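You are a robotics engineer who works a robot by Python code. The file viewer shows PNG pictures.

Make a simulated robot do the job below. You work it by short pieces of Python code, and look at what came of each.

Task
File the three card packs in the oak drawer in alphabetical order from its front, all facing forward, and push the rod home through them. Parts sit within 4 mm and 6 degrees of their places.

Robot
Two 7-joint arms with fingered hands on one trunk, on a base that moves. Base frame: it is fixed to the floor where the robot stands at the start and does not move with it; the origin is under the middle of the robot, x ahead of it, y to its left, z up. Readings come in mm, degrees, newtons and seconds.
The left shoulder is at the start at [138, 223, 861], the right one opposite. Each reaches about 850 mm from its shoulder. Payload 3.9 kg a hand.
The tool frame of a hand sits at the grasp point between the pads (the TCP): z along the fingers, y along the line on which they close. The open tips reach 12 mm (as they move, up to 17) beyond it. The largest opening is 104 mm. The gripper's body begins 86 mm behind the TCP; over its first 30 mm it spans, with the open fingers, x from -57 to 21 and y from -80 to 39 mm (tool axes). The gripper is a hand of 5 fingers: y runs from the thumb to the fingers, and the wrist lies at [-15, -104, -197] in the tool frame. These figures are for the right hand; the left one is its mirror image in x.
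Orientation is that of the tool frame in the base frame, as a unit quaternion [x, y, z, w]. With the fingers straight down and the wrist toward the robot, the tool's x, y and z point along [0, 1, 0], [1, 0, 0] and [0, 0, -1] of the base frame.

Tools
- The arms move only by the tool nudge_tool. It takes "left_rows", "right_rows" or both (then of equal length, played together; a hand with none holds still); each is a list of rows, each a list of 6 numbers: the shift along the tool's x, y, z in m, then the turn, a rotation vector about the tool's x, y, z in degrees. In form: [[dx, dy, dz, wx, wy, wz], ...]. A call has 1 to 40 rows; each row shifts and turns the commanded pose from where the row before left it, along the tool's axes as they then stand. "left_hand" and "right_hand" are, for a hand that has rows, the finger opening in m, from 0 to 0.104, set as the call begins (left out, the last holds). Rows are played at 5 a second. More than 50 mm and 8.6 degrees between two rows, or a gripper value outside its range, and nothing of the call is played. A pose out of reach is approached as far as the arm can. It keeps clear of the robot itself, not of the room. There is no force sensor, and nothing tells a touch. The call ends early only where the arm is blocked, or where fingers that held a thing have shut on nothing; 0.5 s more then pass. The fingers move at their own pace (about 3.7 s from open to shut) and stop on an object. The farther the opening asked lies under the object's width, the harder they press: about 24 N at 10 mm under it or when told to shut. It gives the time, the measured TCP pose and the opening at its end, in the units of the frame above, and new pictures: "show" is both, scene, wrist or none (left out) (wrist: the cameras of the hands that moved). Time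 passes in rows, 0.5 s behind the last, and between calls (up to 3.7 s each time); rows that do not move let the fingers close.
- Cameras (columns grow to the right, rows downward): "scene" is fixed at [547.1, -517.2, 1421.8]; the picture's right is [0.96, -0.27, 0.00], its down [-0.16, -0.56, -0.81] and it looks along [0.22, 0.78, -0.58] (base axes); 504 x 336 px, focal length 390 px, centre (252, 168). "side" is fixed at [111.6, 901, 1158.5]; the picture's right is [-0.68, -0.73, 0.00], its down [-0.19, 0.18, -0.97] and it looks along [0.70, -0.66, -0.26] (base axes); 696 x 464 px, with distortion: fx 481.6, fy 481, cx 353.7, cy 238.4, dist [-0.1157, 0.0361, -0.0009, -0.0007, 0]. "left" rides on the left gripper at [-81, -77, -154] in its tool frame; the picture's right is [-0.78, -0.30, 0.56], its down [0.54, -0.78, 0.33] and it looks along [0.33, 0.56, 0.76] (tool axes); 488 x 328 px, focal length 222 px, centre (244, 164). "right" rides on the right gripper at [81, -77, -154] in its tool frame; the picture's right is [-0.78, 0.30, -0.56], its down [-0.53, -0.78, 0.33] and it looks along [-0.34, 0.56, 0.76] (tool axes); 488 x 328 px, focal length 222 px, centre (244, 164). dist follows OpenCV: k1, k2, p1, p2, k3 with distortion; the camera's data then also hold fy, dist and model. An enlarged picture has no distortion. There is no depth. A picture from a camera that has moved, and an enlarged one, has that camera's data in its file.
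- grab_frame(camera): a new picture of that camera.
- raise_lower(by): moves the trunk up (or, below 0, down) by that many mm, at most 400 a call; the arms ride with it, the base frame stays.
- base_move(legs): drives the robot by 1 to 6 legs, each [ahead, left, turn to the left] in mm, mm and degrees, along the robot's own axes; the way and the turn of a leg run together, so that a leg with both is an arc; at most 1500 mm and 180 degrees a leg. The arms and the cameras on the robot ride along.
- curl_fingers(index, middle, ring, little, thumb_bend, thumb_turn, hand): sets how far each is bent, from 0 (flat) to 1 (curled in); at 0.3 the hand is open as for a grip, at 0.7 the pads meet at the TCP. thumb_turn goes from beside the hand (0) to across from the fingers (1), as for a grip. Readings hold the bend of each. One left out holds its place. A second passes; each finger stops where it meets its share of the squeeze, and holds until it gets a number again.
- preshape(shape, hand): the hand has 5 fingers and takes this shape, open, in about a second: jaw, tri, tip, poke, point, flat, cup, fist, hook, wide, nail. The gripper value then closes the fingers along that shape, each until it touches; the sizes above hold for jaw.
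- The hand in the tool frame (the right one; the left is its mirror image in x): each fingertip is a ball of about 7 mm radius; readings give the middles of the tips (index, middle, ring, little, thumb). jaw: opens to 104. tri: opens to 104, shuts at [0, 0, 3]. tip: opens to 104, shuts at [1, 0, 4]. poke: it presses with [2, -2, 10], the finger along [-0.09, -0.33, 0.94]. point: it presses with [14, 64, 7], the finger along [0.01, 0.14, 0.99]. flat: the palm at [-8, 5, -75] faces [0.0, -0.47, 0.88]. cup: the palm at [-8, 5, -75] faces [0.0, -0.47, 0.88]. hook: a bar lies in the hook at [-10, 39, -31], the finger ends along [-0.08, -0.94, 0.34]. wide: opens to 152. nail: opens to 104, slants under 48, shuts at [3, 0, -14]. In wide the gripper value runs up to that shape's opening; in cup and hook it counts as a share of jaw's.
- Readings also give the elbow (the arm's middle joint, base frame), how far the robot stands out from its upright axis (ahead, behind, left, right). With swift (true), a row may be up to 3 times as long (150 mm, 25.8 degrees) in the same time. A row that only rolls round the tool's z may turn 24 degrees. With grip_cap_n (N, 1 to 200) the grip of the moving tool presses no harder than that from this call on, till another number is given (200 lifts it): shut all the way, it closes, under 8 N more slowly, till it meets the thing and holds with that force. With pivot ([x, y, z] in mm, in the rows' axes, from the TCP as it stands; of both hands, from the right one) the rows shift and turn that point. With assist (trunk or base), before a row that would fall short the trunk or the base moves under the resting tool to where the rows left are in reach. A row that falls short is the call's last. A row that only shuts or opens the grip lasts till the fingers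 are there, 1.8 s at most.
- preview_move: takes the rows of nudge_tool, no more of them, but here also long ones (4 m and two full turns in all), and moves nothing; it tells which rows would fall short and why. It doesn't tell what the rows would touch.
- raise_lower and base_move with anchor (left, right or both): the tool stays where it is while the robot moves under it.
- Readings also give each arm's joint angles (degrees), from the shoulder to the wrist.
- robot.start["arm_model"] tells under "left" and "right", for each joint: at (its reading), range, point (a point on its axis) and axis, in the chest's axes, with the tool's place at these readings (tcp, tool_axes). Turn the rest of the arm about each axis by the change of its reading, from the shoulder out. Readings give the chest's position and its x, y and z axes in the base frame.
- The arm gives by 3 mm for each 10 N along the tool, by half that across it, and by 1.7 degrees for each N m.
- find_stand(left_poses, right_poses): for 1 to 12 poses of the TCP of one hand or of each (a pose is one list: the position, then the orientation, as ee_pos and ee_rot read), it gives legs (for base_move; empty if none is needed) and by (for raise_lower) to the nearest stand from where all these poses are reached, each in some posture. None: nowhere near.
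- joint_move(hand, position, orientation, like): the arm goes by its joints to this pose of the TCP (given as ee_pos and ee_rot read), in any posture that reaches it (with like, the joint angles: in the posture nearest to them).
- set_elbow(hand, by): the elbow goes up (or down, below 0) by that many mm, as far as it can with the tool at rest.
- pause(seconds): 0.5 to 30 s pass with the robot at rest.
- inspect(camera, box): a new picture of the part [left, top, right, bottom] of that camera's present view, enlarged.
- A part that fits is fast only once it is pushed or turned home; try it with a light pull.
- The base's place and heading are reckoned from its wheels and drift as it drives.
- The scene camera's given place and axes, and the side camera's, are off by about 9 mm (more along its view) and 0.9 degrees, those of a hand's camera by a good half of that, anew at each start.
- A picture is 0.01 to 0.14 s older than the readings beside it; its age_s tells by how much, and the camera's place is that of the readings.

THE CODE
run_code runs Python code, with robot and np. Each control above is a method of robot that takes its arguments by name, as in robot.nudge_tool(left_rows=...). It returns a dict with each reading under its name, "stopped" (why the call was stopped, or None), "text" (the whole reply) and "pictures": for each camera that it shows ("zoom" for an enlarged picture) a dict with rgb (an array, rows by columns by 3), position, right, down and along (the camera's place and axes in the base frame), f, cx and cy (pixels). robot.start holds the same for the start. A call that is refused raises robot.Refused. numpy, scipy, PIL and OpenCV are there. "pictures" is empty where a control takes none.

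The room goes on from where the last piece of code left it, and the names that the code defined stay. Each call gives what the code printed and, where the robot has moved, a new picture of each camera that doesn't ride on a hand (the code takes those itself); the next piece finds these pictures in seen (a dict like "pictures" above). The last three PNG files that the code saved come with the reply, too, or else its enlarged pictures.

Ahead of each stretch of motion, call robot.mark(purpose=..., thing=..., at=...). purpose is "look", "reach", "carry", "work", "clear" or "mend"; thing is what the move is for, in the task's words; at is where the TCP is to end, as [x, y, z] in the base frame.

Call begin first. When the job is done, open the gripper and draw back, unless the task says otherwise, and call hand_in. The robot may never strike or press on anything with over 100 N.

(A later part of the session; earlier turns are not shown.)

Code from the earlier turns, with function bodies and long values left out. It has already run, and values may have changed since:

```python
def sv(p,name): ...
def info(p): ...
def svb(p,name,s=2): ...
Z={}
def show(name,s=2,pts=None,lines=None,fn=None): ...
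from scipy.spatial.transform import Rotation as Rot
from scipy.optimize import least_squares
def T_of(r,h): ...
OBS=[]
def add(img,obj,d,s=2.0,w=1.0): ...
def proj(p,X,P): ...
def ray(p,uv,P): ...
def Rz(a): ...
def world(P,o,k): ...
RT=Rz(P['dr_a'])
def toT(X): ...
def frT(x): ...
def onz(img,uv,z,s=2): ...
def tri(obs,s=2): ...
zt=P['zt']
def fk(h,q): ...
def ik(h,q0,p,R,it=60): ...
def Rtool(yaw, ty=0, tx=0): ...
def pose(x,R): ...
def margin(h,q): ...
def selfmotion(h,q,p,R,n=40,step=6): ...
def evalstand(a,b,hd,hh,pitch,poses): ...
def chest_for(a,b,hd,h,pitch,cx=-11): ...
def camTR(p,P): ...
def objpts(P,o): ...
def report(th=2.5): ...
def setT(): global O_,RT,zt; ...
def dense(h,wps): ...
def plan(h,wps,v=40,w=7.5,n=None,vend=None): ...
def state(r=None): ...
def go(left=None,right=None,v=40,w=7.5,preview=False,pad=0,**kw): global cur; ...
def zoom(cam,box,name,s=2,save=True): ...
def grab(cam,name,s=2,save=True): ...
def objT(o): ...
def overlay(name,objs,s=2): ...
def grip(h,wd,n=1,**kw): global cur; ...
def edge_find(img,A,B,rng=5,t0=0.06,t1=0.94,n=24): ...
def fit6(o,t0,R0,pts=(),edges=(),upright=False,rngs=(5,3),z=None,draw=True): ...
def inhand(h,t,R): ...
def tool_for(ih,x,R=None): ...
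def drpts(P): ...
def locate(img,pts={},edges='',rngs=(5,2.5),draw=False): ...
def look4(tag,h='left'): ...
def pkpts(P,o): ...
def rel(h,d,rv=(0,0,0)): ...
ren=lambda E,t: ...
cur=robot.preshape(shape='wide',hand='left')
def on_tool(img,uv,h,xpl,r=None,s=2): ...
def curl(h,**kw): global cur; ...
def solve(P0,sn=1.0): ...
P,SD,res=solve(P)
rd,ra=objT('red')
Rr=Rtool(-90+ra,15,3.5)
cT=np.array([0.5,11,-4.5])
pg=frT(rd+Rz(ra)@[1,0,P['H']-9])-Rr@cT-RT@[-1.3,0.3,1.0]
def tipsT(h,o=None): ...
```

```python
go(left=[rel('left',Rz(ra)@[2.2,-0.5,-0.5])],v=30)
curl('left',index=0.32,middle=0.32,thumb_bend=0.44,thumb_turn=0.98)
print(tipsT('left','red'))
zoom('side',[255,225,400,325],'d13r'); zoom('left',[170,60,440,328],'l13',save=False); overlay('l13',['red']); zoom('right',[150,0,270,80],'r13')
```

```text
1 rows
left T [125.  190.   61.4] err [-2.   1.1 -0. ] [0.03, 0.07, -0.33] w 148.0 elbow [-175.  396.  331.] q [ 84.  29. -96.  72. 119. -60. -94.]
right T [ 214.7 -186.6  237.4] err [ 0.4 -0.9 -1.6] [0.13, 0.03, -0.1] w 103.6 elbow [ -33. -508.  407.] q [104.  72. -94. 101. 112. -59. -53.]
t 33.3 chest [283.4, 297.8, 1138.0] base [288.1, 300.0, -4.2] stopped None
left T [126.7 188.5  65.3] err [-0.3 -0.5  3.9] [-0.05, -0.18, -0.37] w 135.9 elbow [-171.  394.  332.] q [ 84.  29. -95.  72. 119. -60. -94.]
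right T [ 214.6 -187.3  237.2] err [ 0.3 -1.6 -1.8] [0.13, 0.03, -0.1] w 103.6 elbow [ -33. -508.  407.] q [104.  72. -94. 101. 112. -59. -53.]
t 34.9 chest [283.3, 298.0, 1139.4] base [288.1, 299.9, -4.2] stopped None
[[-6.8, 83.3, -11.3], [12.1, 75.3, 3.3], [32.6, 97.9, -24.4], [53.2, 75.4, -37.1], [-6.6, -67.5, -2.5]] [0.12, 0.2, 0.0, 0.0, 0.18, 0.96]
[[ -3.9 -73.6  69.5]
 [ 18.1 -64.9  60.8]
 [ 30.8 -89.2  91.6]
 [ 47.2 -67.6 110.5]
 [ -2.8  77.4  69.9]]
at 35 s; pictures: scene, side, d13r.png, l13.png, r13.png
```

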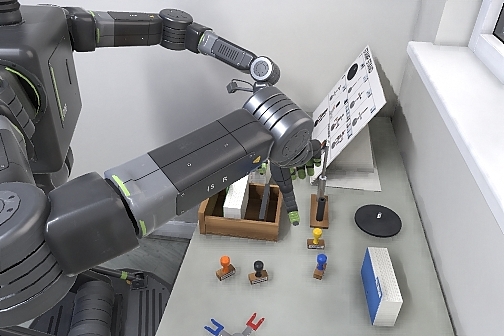

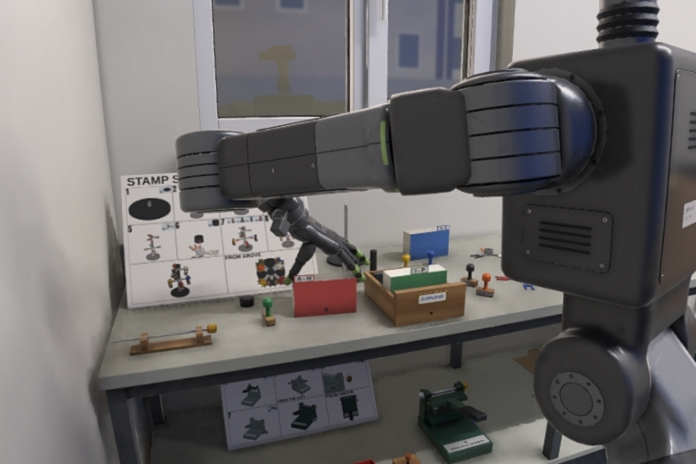

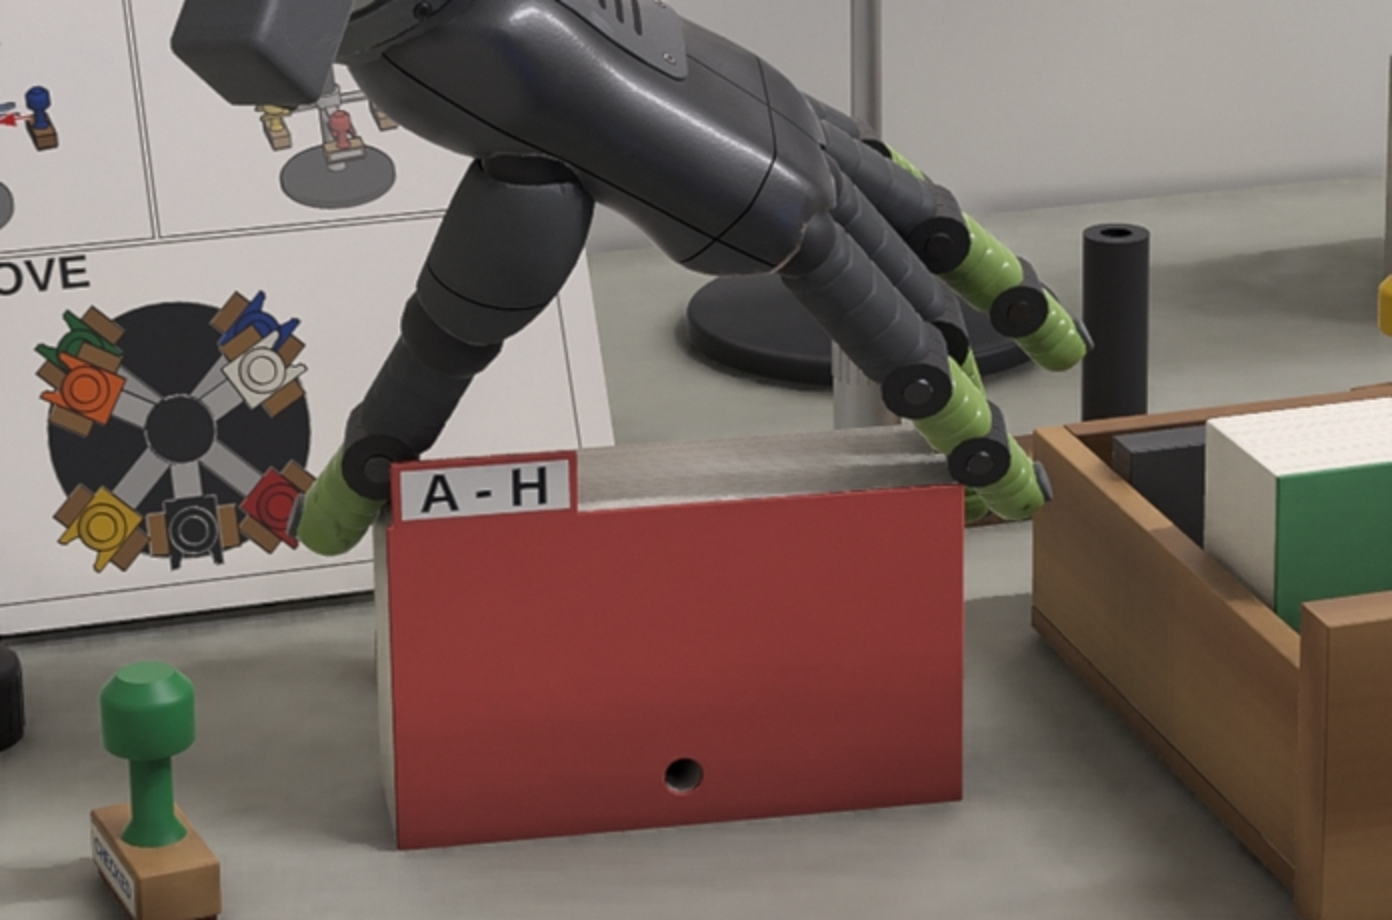

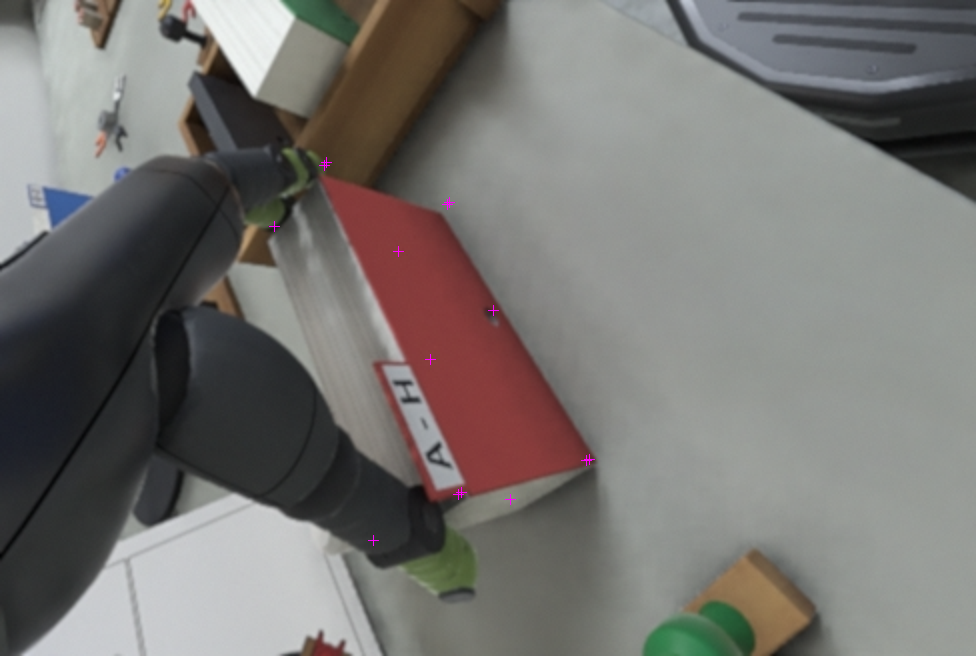

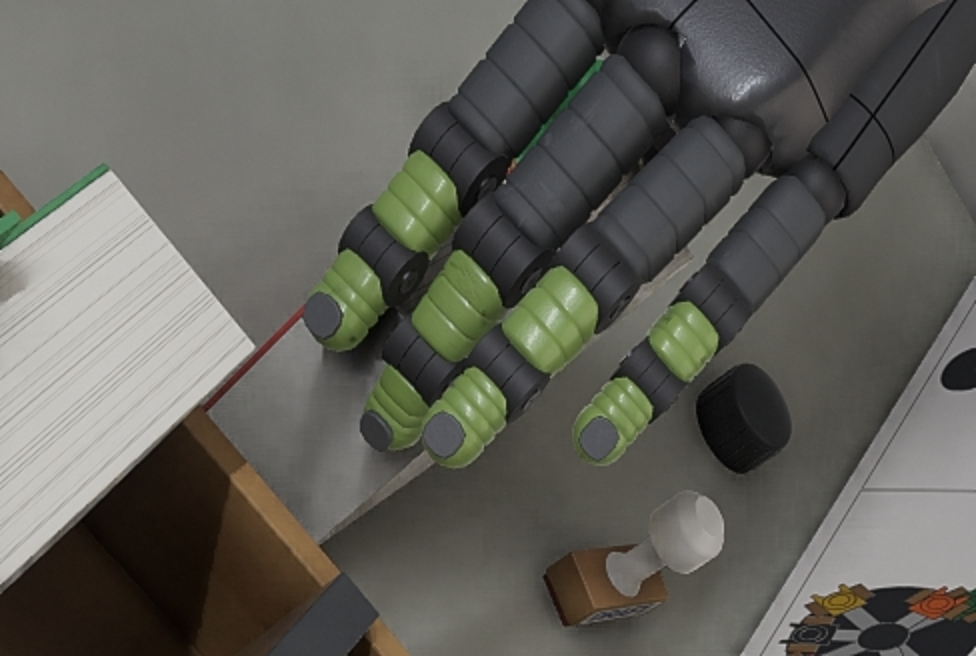

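```python
robot.mark(purpose='carry',thing='card pack A-H',at=[float(v) for v in frT([38,12,71])])
go(left=[rel('left',[0,0,22])],v=8)
print(cur['left_fingertips'],cur['left_bend'])
zoom('side',[255,225,400,325],'d14r'); zoom('left',[170,60,440,328],'l14'); zoom('right',[150,0,270,80],'r14')
```

```text
5 rows
left T [125.9 189.6  83.4] err [-1.1  0.7 -0. ] [-0.0, 0.18, -0.22] w 129.5 elbow [-174.  396.  341.] q [ 86.  30. -95.  74. 119. -61. -92.]
right T [ 214.7 -186.8  237.3] err [ 0.4 -1.1 -1.7] [0.13, 0.03, -0.1] w 103.6 elbow [ -33. -508.  407.] q [104.  72. -94. 101. 112. -59. -53.]
t 36.4 chest [283.1, 298.0, 1138.5] base [288.1, 300.0, -4.2] stopped None
[[-7.7, 82.6, -8.9], [9.3, 62.5, 5.2], [32.6, 97.9, -24.4], [53.2, 75.4, -37.1], [-6.7, -62.3, 1.0]] [0.12, 0.28, 0.0, 0.0, 0.33, 1.0]
at 36 s; pictures: scene, side, d14r.png, l14.png, r14.png
```

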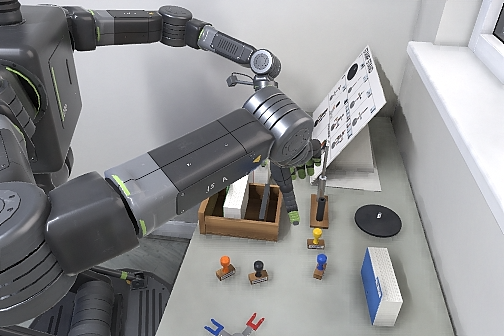

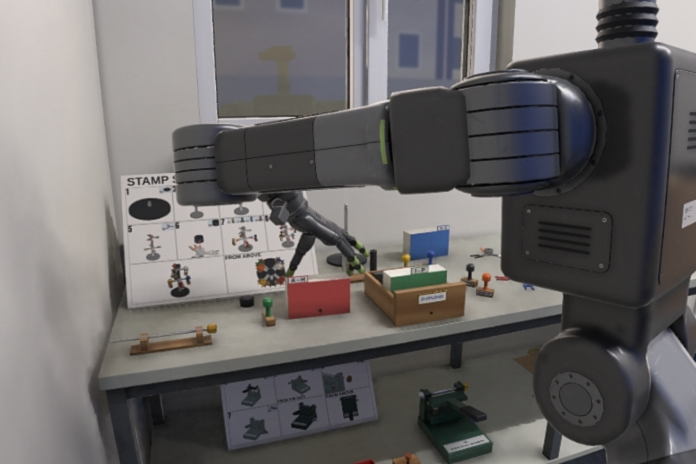

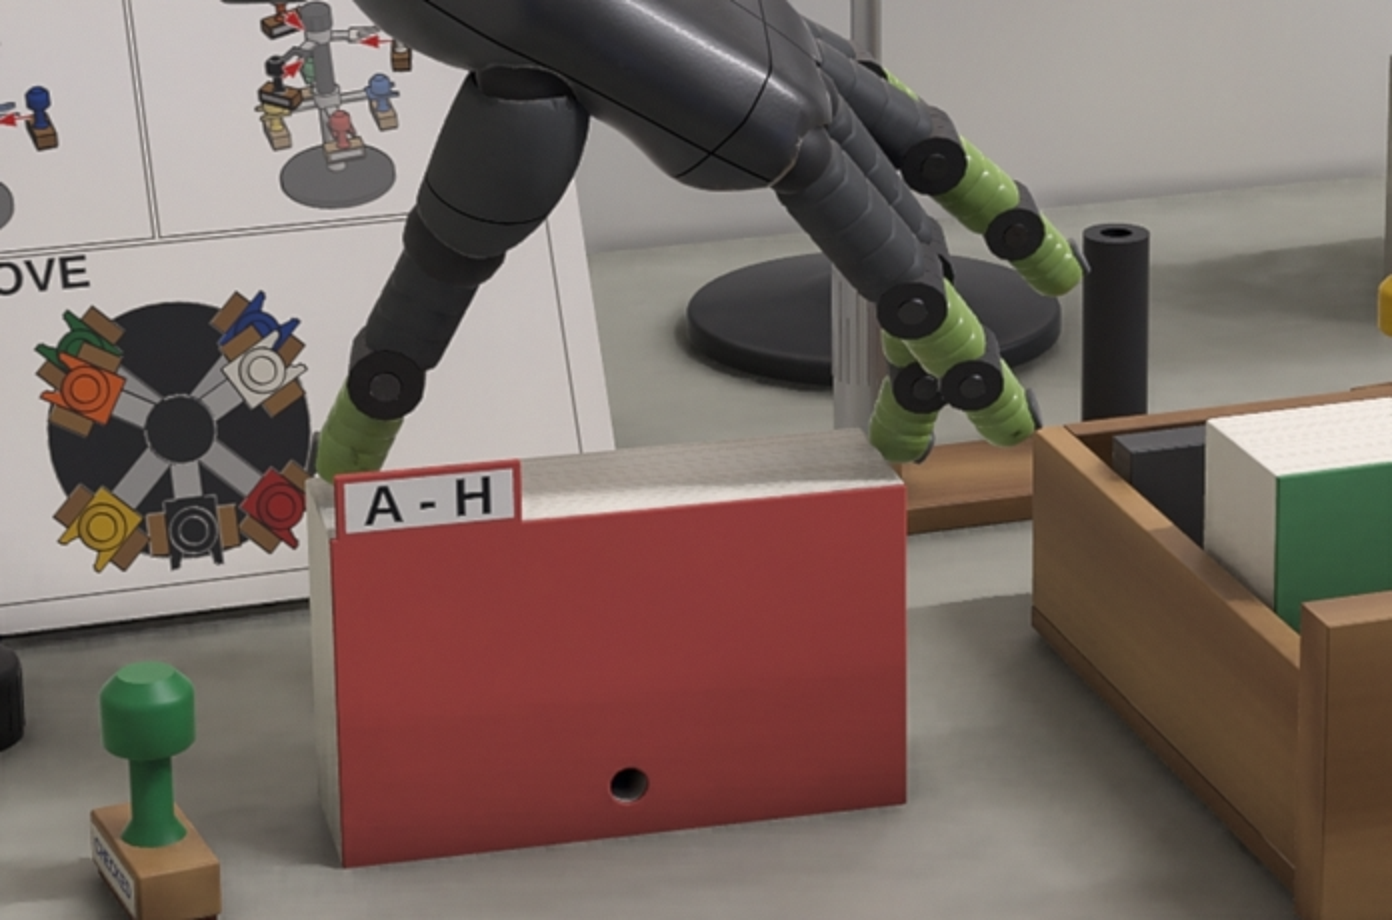

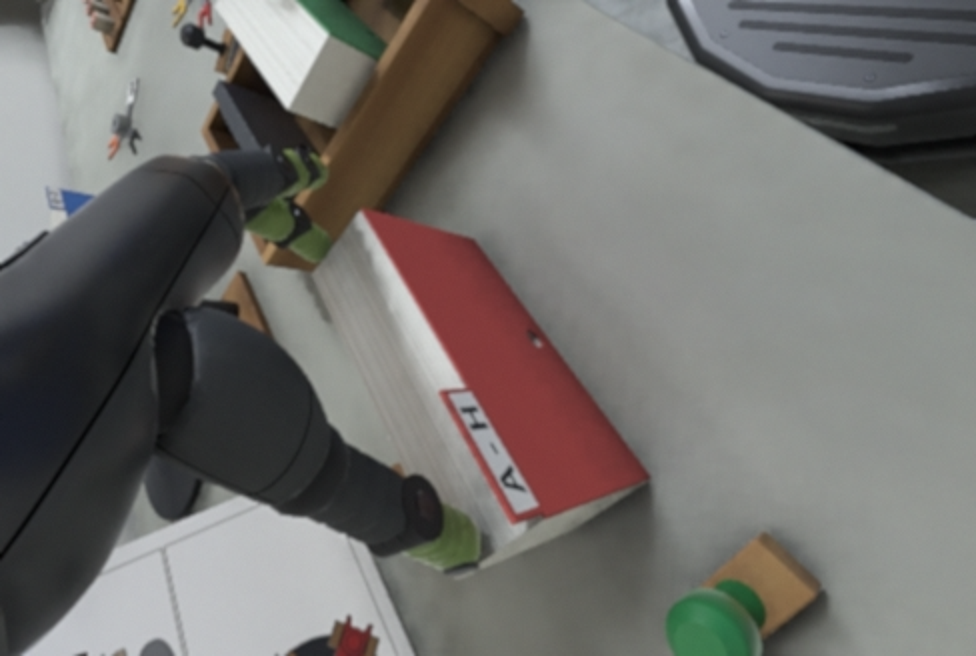

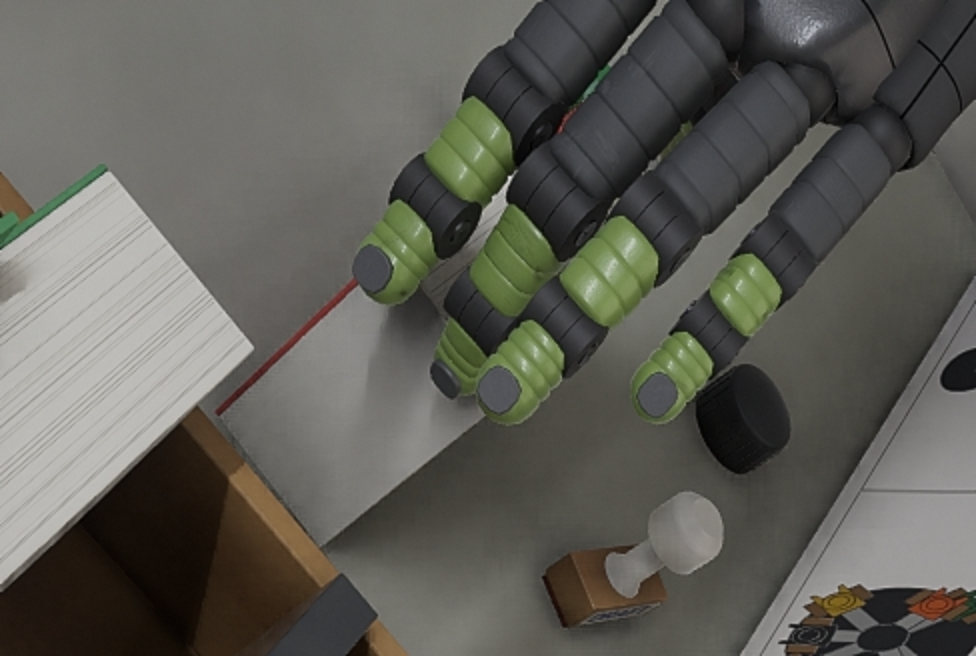

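```python
tr_,Rr_=fit6('red',frT([118,192,0]),RT@Rz(-4),pts=[('d14r',dict(TFL=(330,539),TFR=(906,485),BFL=(343,867),BFR=(907,803),hole=(629,784))),('l14',dict(TFR=(362,209),BFR=(476,239),BFL=(650,480),hole=(534,338)))],edges=[('d14r','TFL-BFL TFR-BFR BFL-BFR'),('l14','TFR-BFR BFL-BFR')],upright=True,z=zt,draw=False)
rd=toT(tr_); ra=np.degrees(Rot.from_matrix(RT.T@Rr_).as_rotvec()[2]); Rr=Rtool(ra-1.0,0)
robot.mark(purpose='mend',thing='card pack A-H',at=[float(v) for v in frT([rd[0],rd[1],68])])
go(left=[rel('left',[0,0,30]),(frT([rd[0],rd[1]-3,125]),Rr)],v=30,preview=True)
```

```text
red T [120.41, 196.32, 0.0] rot [0.0, 0.0, -3.8] edges 5 rms 0.76 sd [0.19, 0.2, 30.0, 30.0, 30.0, 0.22]
16 rows; PREVIEW ONLY: every row is in reach
left fingertips at the last pose, as now bent (base frame): [[892.0, 295.0, 887.0], [883.0, 321.0, 871.0], [925.0, 323.0, 901.0], [916.0, 352.0, 914.0], [766.0, 365.0, 877.0]]
at 36 s; pictures: scene, side
```

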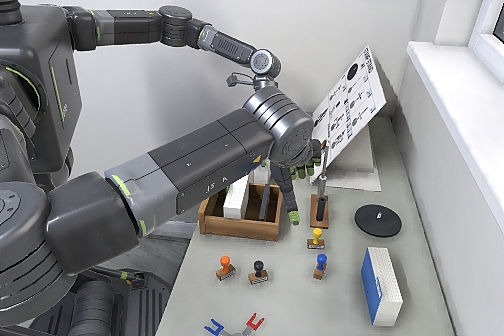

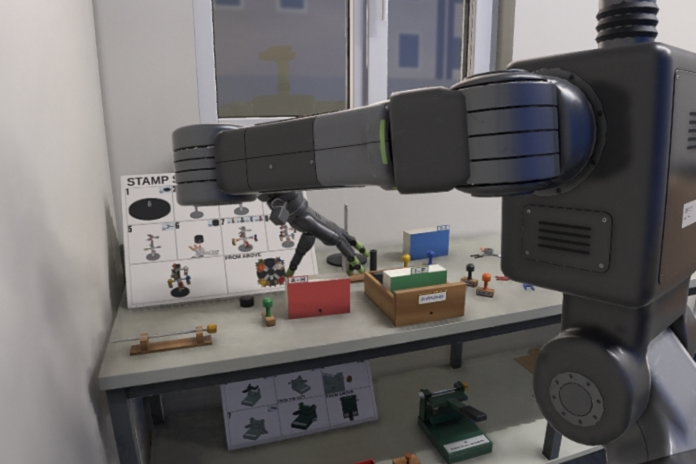

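```python
go(left=[rel('left',[0,0,24])],v=30)
Rr=Rtool(ra-2.0,0)
go(left=[(frT([rd[0]+1,rd[1],116]),Rtool(ra-12,1)),(frT([rd[0]+1,rd[1],100]),Rr)],left_hand=0.068)
print(cur['left_fingertips'],cur['left_bend']); print((tipsT('left')-rd)@Rz(ra))
zoom('side',[245,225,390,325],'d15r'); zoom('left',[150,110,440,305],'l15')
tr_,Rr_=fit6('red',tr_,Rr_,edges=[('d15r','TFL-BFL TFR-BFR BFL-BFR TBL-BBL')],upright=True,z=zt,draw=False)
tr2,Rr2=fit6('red',tr_,Rr_,edges=[('l15','TBR-TBL:0.03:0.4 TBR-BBR BFR-BFL:0.03:0.6 TCR-BCR TCR-TCL:0.03:0.4')],upright=True,rngs=(7,3))
```

```text
3 rows
left T [125.5 189.5 107.6] err [-1.5  0.5  0.2] [-0.0, 0.06, -0.11] w 129.5 elbow [-176.  399.  350.] q [ 88.  30. -94.  75. 119. -63. -90.]
right T [ 214.7 -186.8  237.2] err [ 0.4 -1.1 -1.8] [0.13, 0.03, -0.1] w 103.6 elbow [ -33. -508.  407.] q [104.  72. -94. 101. 112. -59. -53.]
t 37.5 chest [283.1, 298.1, 1138.5] base [288.1, 300.0, -4.2] stopped None
15 rows
left T [118.8 197.9 100.6] err [-2.7  1.5  0.6] [-0.07, -0.09, -0.0] w 70.2 elbow [-190.  414.  416.] q [ 102.   34. -116.  102.   57.  -43.   62.]
right T [ 214.7 -186.7  237.3] err [ 0.4 -1.  -1.7] [0.13, 0.03, -0.1] w 103.6 elbow [ -33. -508.  407.] q [104.  72. -94. 101. 112. -59. -53.]
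t 41.2 chest [282.8, 298.2, 1138.8] base [288.1, 300.0, -4.2] stopped None
[[-5.5, 40.4, 3.4], [11.2, 41.4, 4.5], [26.9, 42.3, -0.2], [42.1, 41.1, -11.5], [0.0, -41.8, 3.4]] [0.44, 0.44, 0.44, 0.45, 0.42, 0.99]
[[ 38.4  -5.5  97.2]
 [ 40.   11.2  96.1]
 [ 41.5  26.8 100.8]
 [ 40.8  42.1 112.1]
 [-43.5   2.9  97.1]]
red T [119.61, 197.36, 0.0] rot [0.0, 0.0, -3.66] edges 4 rms 0.48 sd [0.3, 0.24, 30.0, 30.0, 30.0, 0.25]
red T [119.32, 197.14, 2.83] rot [0.0, 0.0, -3.69] edges 5 rms 0.37 sd [0.42, 0.19, 0.98, 30.0, 30.0, 0.22]
at 41 s; pictures: scene, side, d15r.png, l15.png
```

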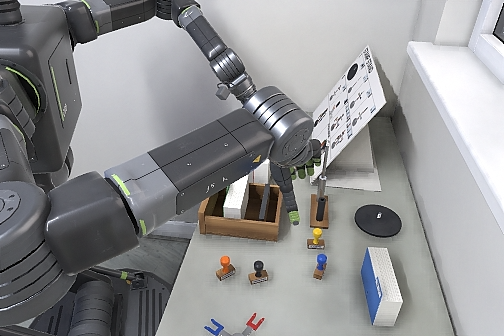

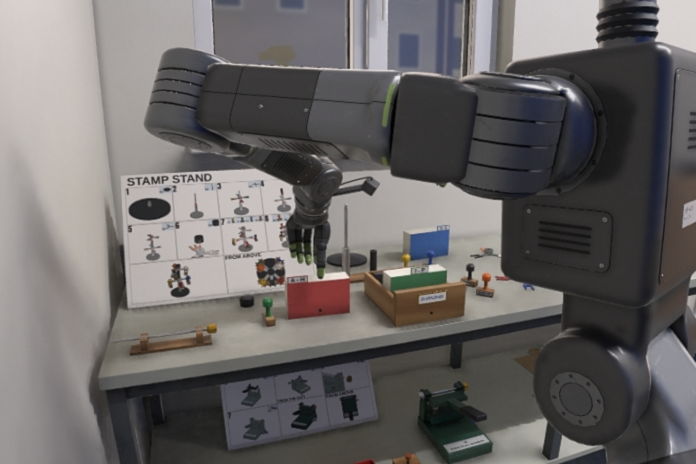

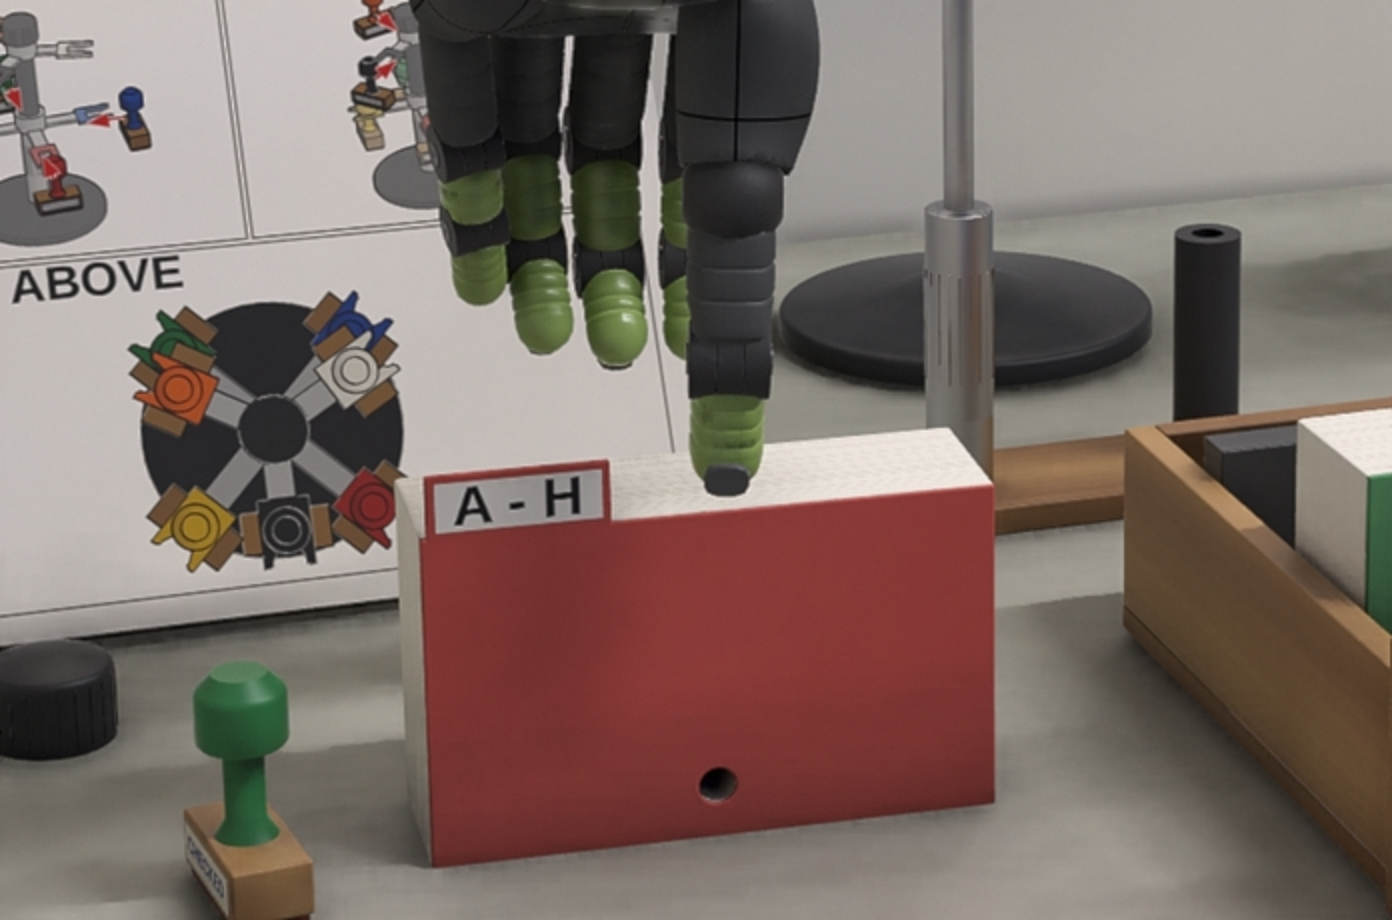

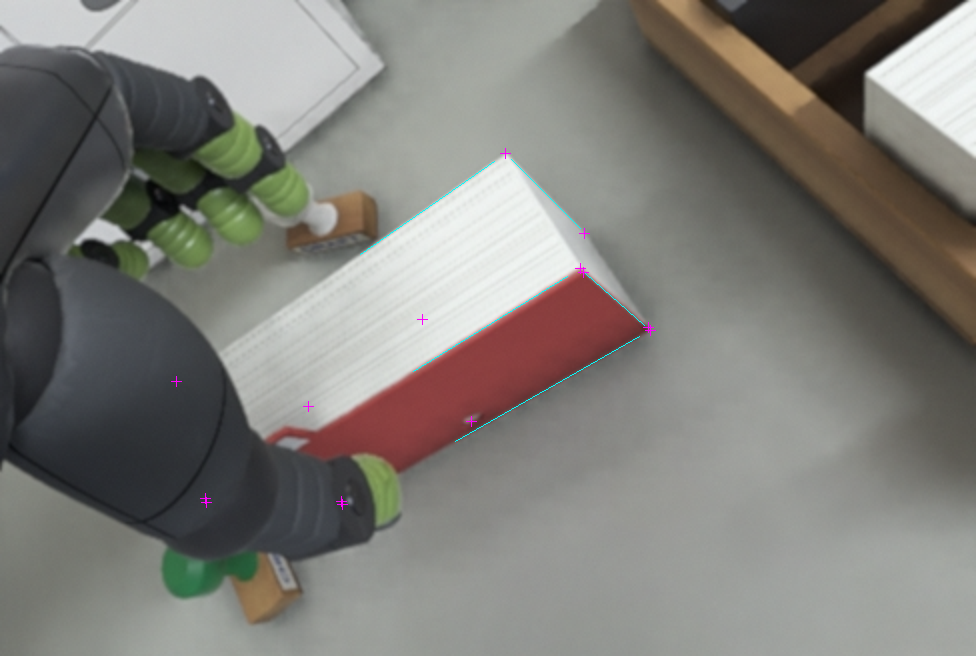

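```python
def onA(img,uv,a,ax=0,s=2):
    t,d=ray(Z[img],np.array(uv)/s,P); t=toT(t); d=d@RT; return t+d*(a-t[ax])/d[ax]
X=tipsT('left'); print(X[1],onA('d15r',(616,336),X[1][0]),X[2],onA('d15r',(543,324),X[2][0]),X[4],onA('d15r',(726,458),X[4][0]))
dz=np.mean([onA('d15r',(616,336),X[1][0])[2]-X[1][2],onA('d15r',(543,324),X[2][0])[2]-X[2][2],-1.5]); print(dz)
robot.mark(purpose='reach',thing='card pack A-H',at=[float(v) for v in frT([rd[0],rd[1],68])])
go(left=[rel('left',[1.2,-1.0,(P['H']-11.5)-(96.9+dz)])],v=20)
grip('left',0.024,2)
zoom('side',[245,225,390,325],'d16r'); zoom('left',[150,110,440,305],'l16')
tr_,Rr_=fit6('red',tr_,Rr_,edges=[('d16r','TFL-BFL TFR-BFR BFL-BFR TBL-BBL TFL-TFR:0.65:0.97')],draw=False)
tr2,Rr2=fit6('red',tr_,Rr_,edges=[('l16','TBR-TBL:0.03:0.35 TBR-BBR BFR-BFL:0.03:0.45 TCR-BCR TCR-TCL:0.03:0.4 BBR-BFR')],rngs=(7,3))
```

```text
[161.1 204.8  96.1] [161.1 203.9  97.8] [163.6 220.3 100.8] [163.6 220.2 101.7] [ 77.2 202.1  97.1] [ 77.2 201.1  96.6]
0.3697963329052432
4 rows
left T [120.7 197.4  66.8] err [-1.9  2.1 -0.2] [-0.07, -0.09, -0.16] w 70.2 elbow [-182.  408.  396.] q [  98.   32. -118.  100.   52.  -41.   65.]
right T [ 214.6 -186.8  237.5] err [ 0.3 -1.  -1.5] [0.13, 0.03, -0.1] w 103.6 elbow [ -36. -507.  402.] q [105.  72. -94. 101. 112. -60. -53.]
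t 42.6 chest [284.3, 299.1, 1137.9] base [288.1, 300.0, -4.2] stopped None
left T [120.9 197.7  66.5] err [-1.7  2.4 -0.5] [-0.07, -0.09, -0.16] w 29.7 elbow [-185.  411.  399.] q [  98.   32. -118.  100.   52.  -41.   65.]
right T [ 214.8 -186.8  237.2] err [ 0.5 -1.1 -1.8] [0.13, 0.03, -0.1] w 103.6 elbow [ -36. -507.  402.] q [105.  72. -94. 101. 112. -59. -53.]
t 44.3 chest [284.6, 299.1, 1137.9] base [288.1, 300.0, -4.2] stopped None
[[-5.7, 23.8, 4.1], [11.3, 22.6, 4.5], [27.7, 21.8, -0.3], [41.7, 18.1, -11.9], [-1.1, -27.3, 3.4]] [0.58, 0.58, 0.6, 0.64, 0.55, 1.0]
red T [115.07, 198.0, 1.29] rot [0.04, -0.56, -1.2] edges 5 rms 0.43 sd [1.07, 0.83, 0.67, 0.31, 0.4, 0.27]
red T [117.67, 197.53, 1.96] rot [-0.15, -1.18, -1.27] edges 6 rms 0.37 sd [0.37, 0.2, 0.86, 0.18, 0.23, 0.21]
at 44 s; pictures: scene, side, d16r.png, l16.png
```

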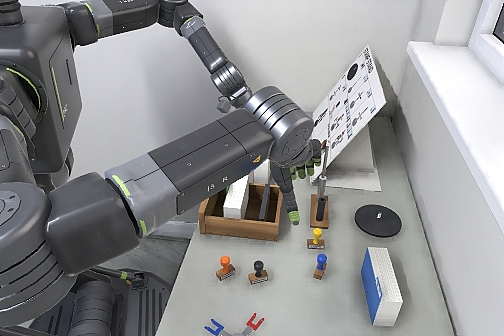

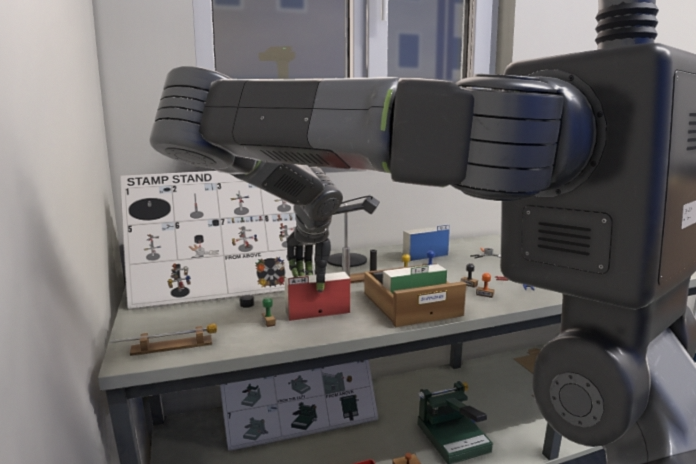

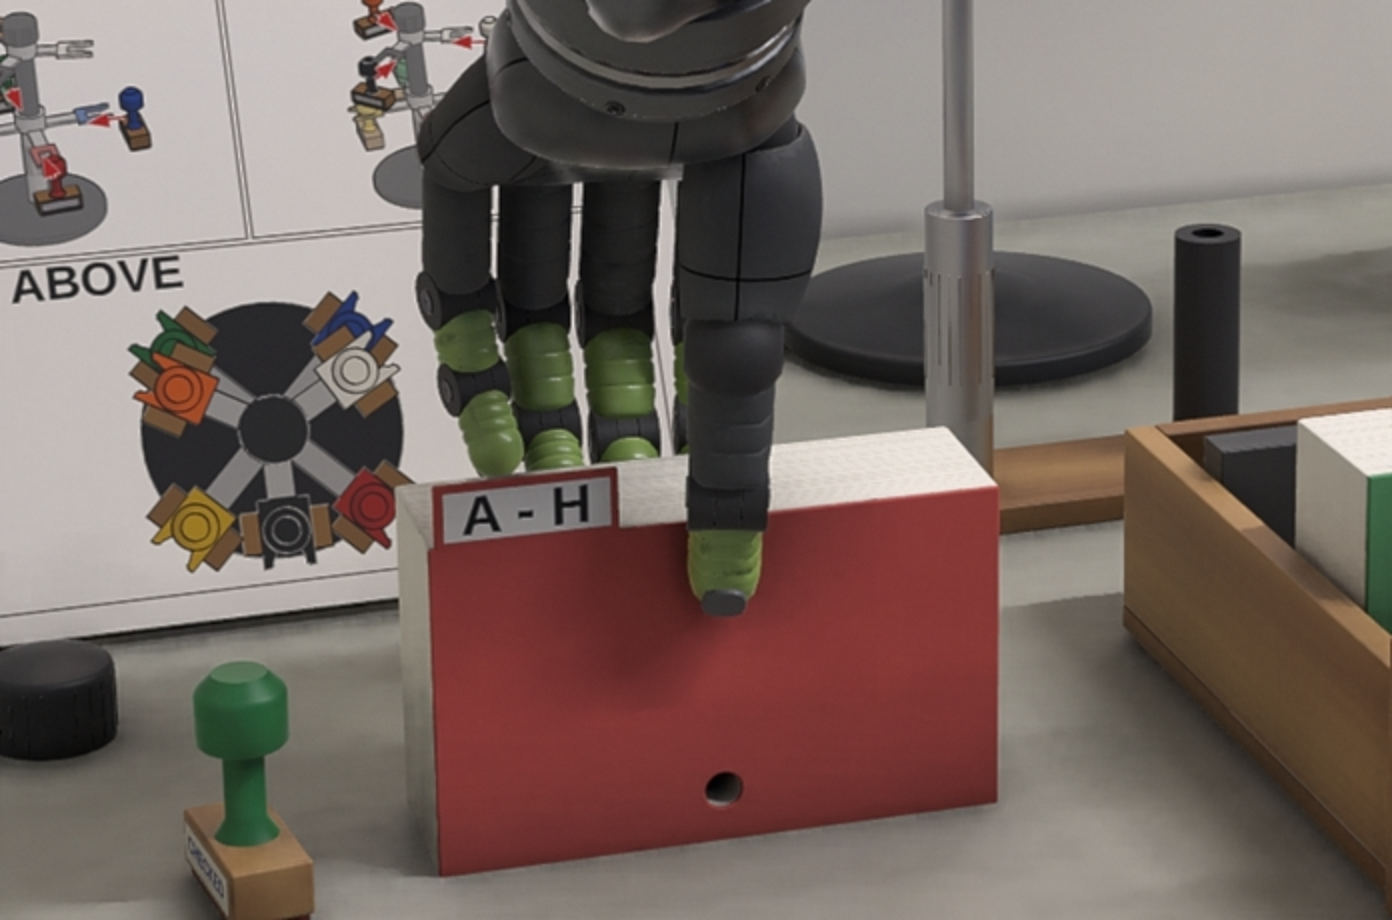

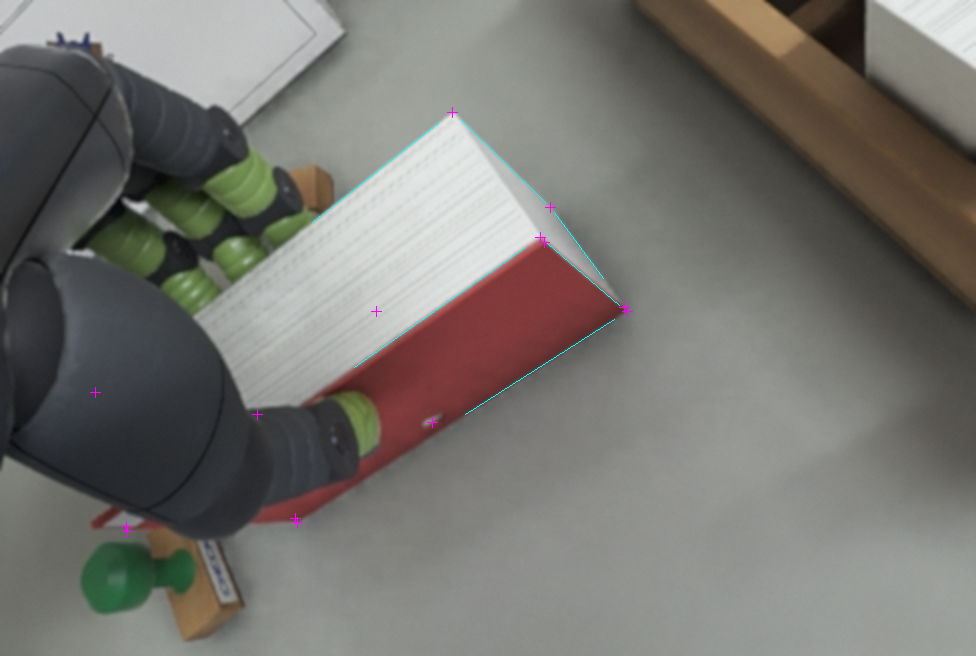

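```python
IH=inhand('left',frT([117,197.6,0.5]),Rr2)
robot.mark(purpose='carry',thing='card pack A-H',at=[float(v) for v in tool_for(IH,[34.3,0,40])[0]])
go(left=[tool_for(IH,[115,196,40],Rr2),tool_for(IH,[82,168,98]),tool_for(IH,[42,70,114]),tool_for(IH,[34,0,109])],v=34)
print(cur['left_fingertips'])
zoom('side',[350,215,510,320],'d17'); zoom('left',[150,100,488,327],'l17'); zoom('right',[20,0,245,151],'r17')
```

```text
11 rows
left T [ 38.1  -1.6 176. ] err [-2.9  0.7  0.7] [0.34, -0.12, -0.09] w 30.4 elbow [-118.  306.  469.] q [ 110.   10. -106.  117.   60.  -69.   92.]
right T [ 214.8 -186.7  237.3] err [ 0.5 -1.  -1.7] [0.13, 0.03, -0.1] w 103.6 elbow [ -31. -507.  404.] q [105.  72. -94. 101. 112. -59. -52.]
t 47.1 chest [282.7, 297.7, 1137.8] base [288.1, 300.0, -4.2] stopped None
[[-5.9, 21.8, 4.4], [11.3, 22.6, 4.5], [27.7, 21.8, -0.3], [41.1, 16.7, -12.1], [-0.3, -28.0, 2.8]]
at 47 s; pictures: scene, side, d17.png, l17.png, r17.png
```

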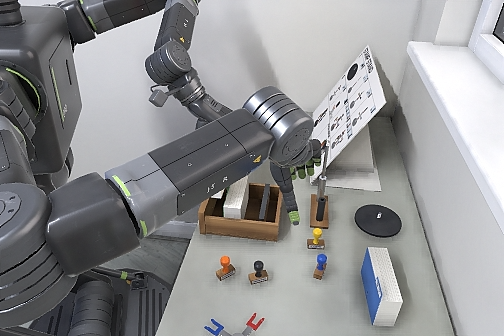

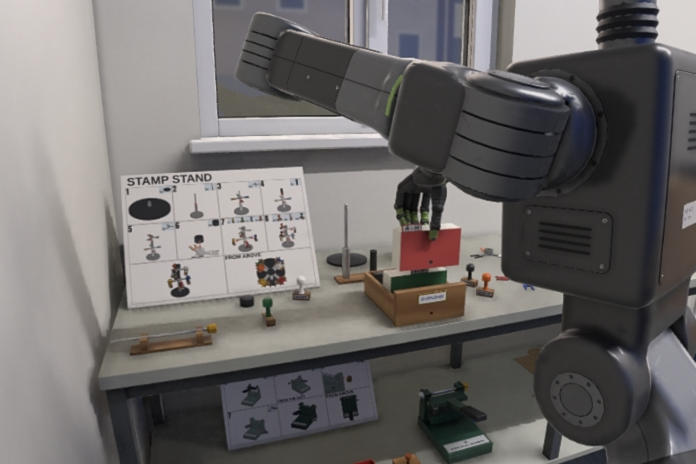

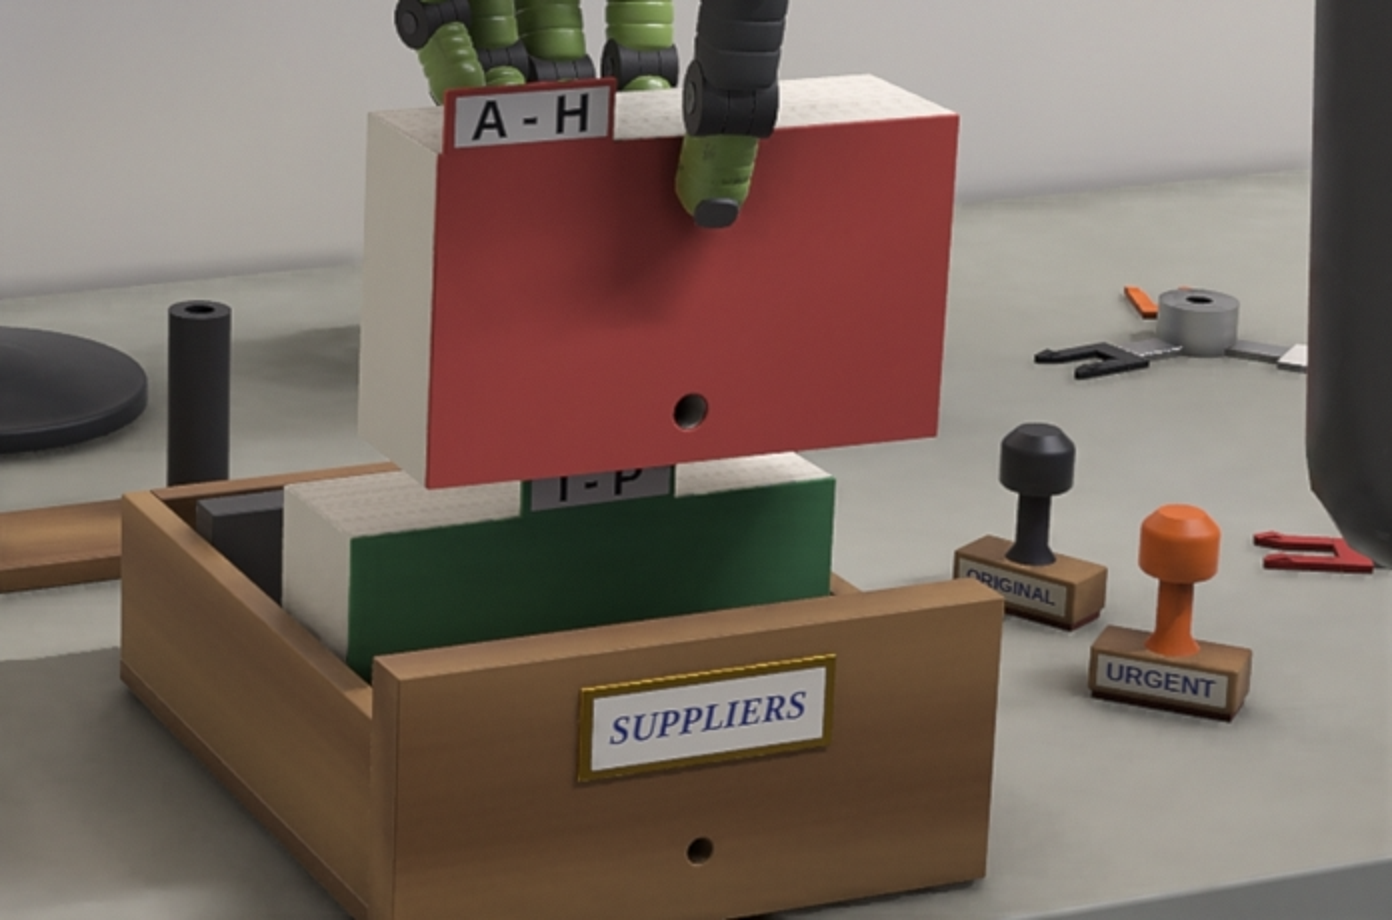

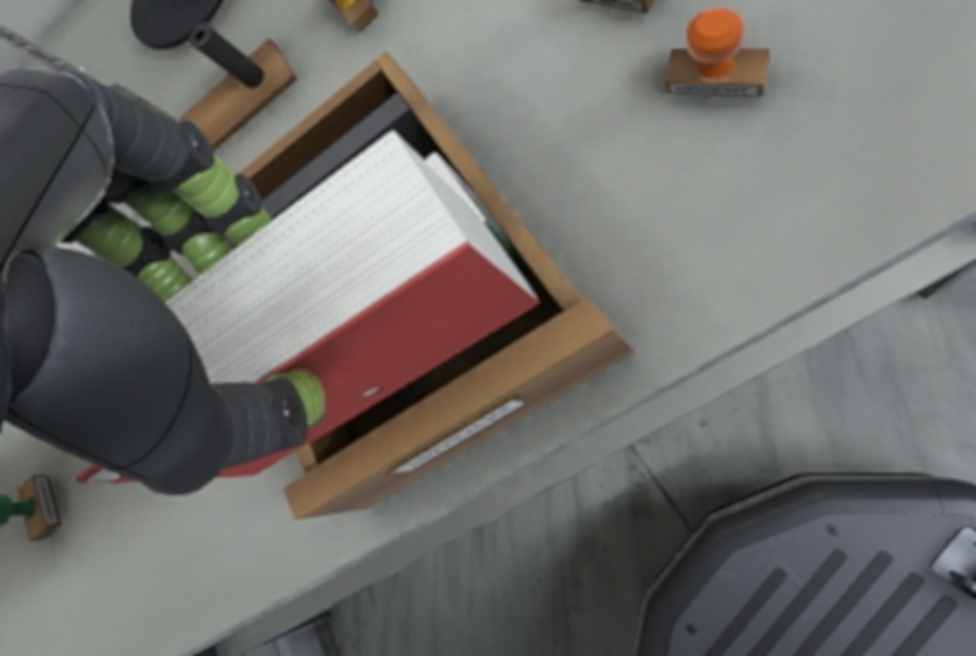

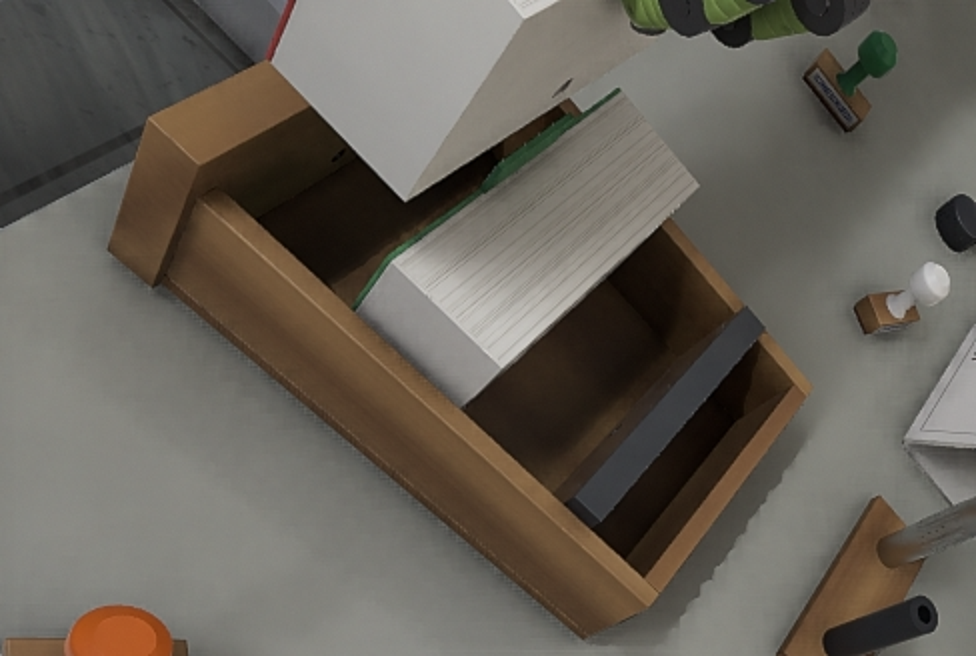

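```python
locate('r17',dict(FTR=(149,117),BTR=(200,165),FBR=(108,249),wRbo=(649,606),wLbo=(813,386)),'FTR-FTL:0.03:0.2 BTR-BTL:0.03:0.2 FTR-FBR wRfi-wRbi wRbo-wLbo fBR-fBL wRbo-wRbb')
locate('l17',dict(FTR=(614,328),BTR=(587,298),FBR=(633,351),BTL=(285,489),FTL=(296,519),wRbo=(386,52)),'BTR-BTL wRfi-wRbi wRfo-wRbo BTL-FTL wRbo-wLbo:0.05:0.5')
edR=[('d','TFL-BFL TFR-BFR BFL-BFR:0.02:0.2 BFL-BFR:0.5:0.97 TFL-TFR:0.65:0.97'),('r','BCR-BBR BBR-BBL:0.03:0.6 TCR-BCR:0.6:0.97'),('l','TBR-TBL:0.03:0.35 BFR-BFL:0.03:0.6 TCR-BCR TCR-TCL:0.03:0.4')]
tr_,Rr_=fit6('red',frT([32,0,108]),RT,pts=[('d17',dict(TFL=(437,154),TFR=(959,114),BFL=(426,489),BFR=(937,436),hole=(691,411))),('r17',dict(BBR=(406,202),BFR=(266,59),TBR=(526,18))),('l17',dict(TBR=(393,129),TFR=(470,246),BFR=(541,303),hole=(370,392)))],edges=ren(edR,'17'),rngs=(3,2),draw=False)
for e in ren(edR,'17'):
    if e[0][0]=='l': fit6('red',tr_,Rr_,edges=[e],rngs=(3,2),draw=False)
edG2=[('d','TFL-BFL:0.05:0.35 TFR-BFR:0.05:0.25 TFL-TFR:0.03:0.3 TFL-TFR:0.7:0.97 TBL-BBL:0.05:0.3'),('r','TBR-BBR:0.03:0.35 TBR-TBL TCR-BCR:0.03:0.35 TFR-TBR TCR-TCL:0.03:0.3')]
tg,Rg_=fit6('green',frT([75.1,0,7.9]),RT,edges=ren(edG2,'17'),rngs=(4,2),upright=True,draw=False)
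```

```text
r17 offset T [-1.09, 0.32, -1.52] [-0.01, 0.11, -0.06] edges 7 rms 0.5
l17 offset T [-0.4, -0.63, -0.1] [-0.03, -0.11, -0.11] edges 5 rms 0.85
red T [33.39, -0.25, 108.33] rot [0.24, -0.37, -1.41] edges 11 rms 0.86 sd [0.13, 0.21, 0.12, 0.16, 0.16, 0.13]
red T [30.98, 0.16, 111.67] rot [0.49, -0.14, -0.82] edges 4 rms 0.03 sd [0.41, 0.48, 1.02, 0.36, 0.31, 0.31]
green T [75.25, 0.17, 7.92] rot [0.0, 0.0, 0.07] edges 10 rms 0.84 sd [0.11, 0.18, 0.14, 30.0, 30.0, 0.14]
at 47 s; pictures: none, as the robot has not moved
```

```python
IH=inhand('left',tr_,RT@Rot.from_rotvec(np.radians([0.3,-0.3,-1.25])).as_matrix())
go(left=[tool_for(IH,[33.0,0,101]),tool_for(IH,[33.3,0,76])],v=10,w=3)
def look3(tag):
    zoom('side',[350,215,510,320],'d'+tag,save=False); zoom('left',[150,100,488,327],'l'+tag,save=False); zoom('right',[20,0,245,151],'r'+tag,save=False); zoom('scene',[192,170,300,242],'s'+tag,save=False)
look3('18'); show('s18'); show('l18'); show('r18')
```

```text
6 rows
left T [ 38.4  -0.3 143.4] err [-2.9  1.3  0.4] [-0.04, -0.21, -0.15] w 30.6 elbow [-109.  300.  452.] q [ 107.    9. -109.  116.   56.  -68.   96.]
right T [ 214.7 -186.8  237.2] err [ 0.4 -1.1 -1.8] [0.13, 0.03, -0.1] w 103.6 elbow [ -31. -507.  404.] q [105.  72. -94. 101. 112. -59. -53.]
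t 48.6 chest [282.6, 297.8, 1138.1] base [288.1, 300.0, -4.2] stopped None
at 49 s; pictures: scene, side, s18.png, l18.png, r18.png
```

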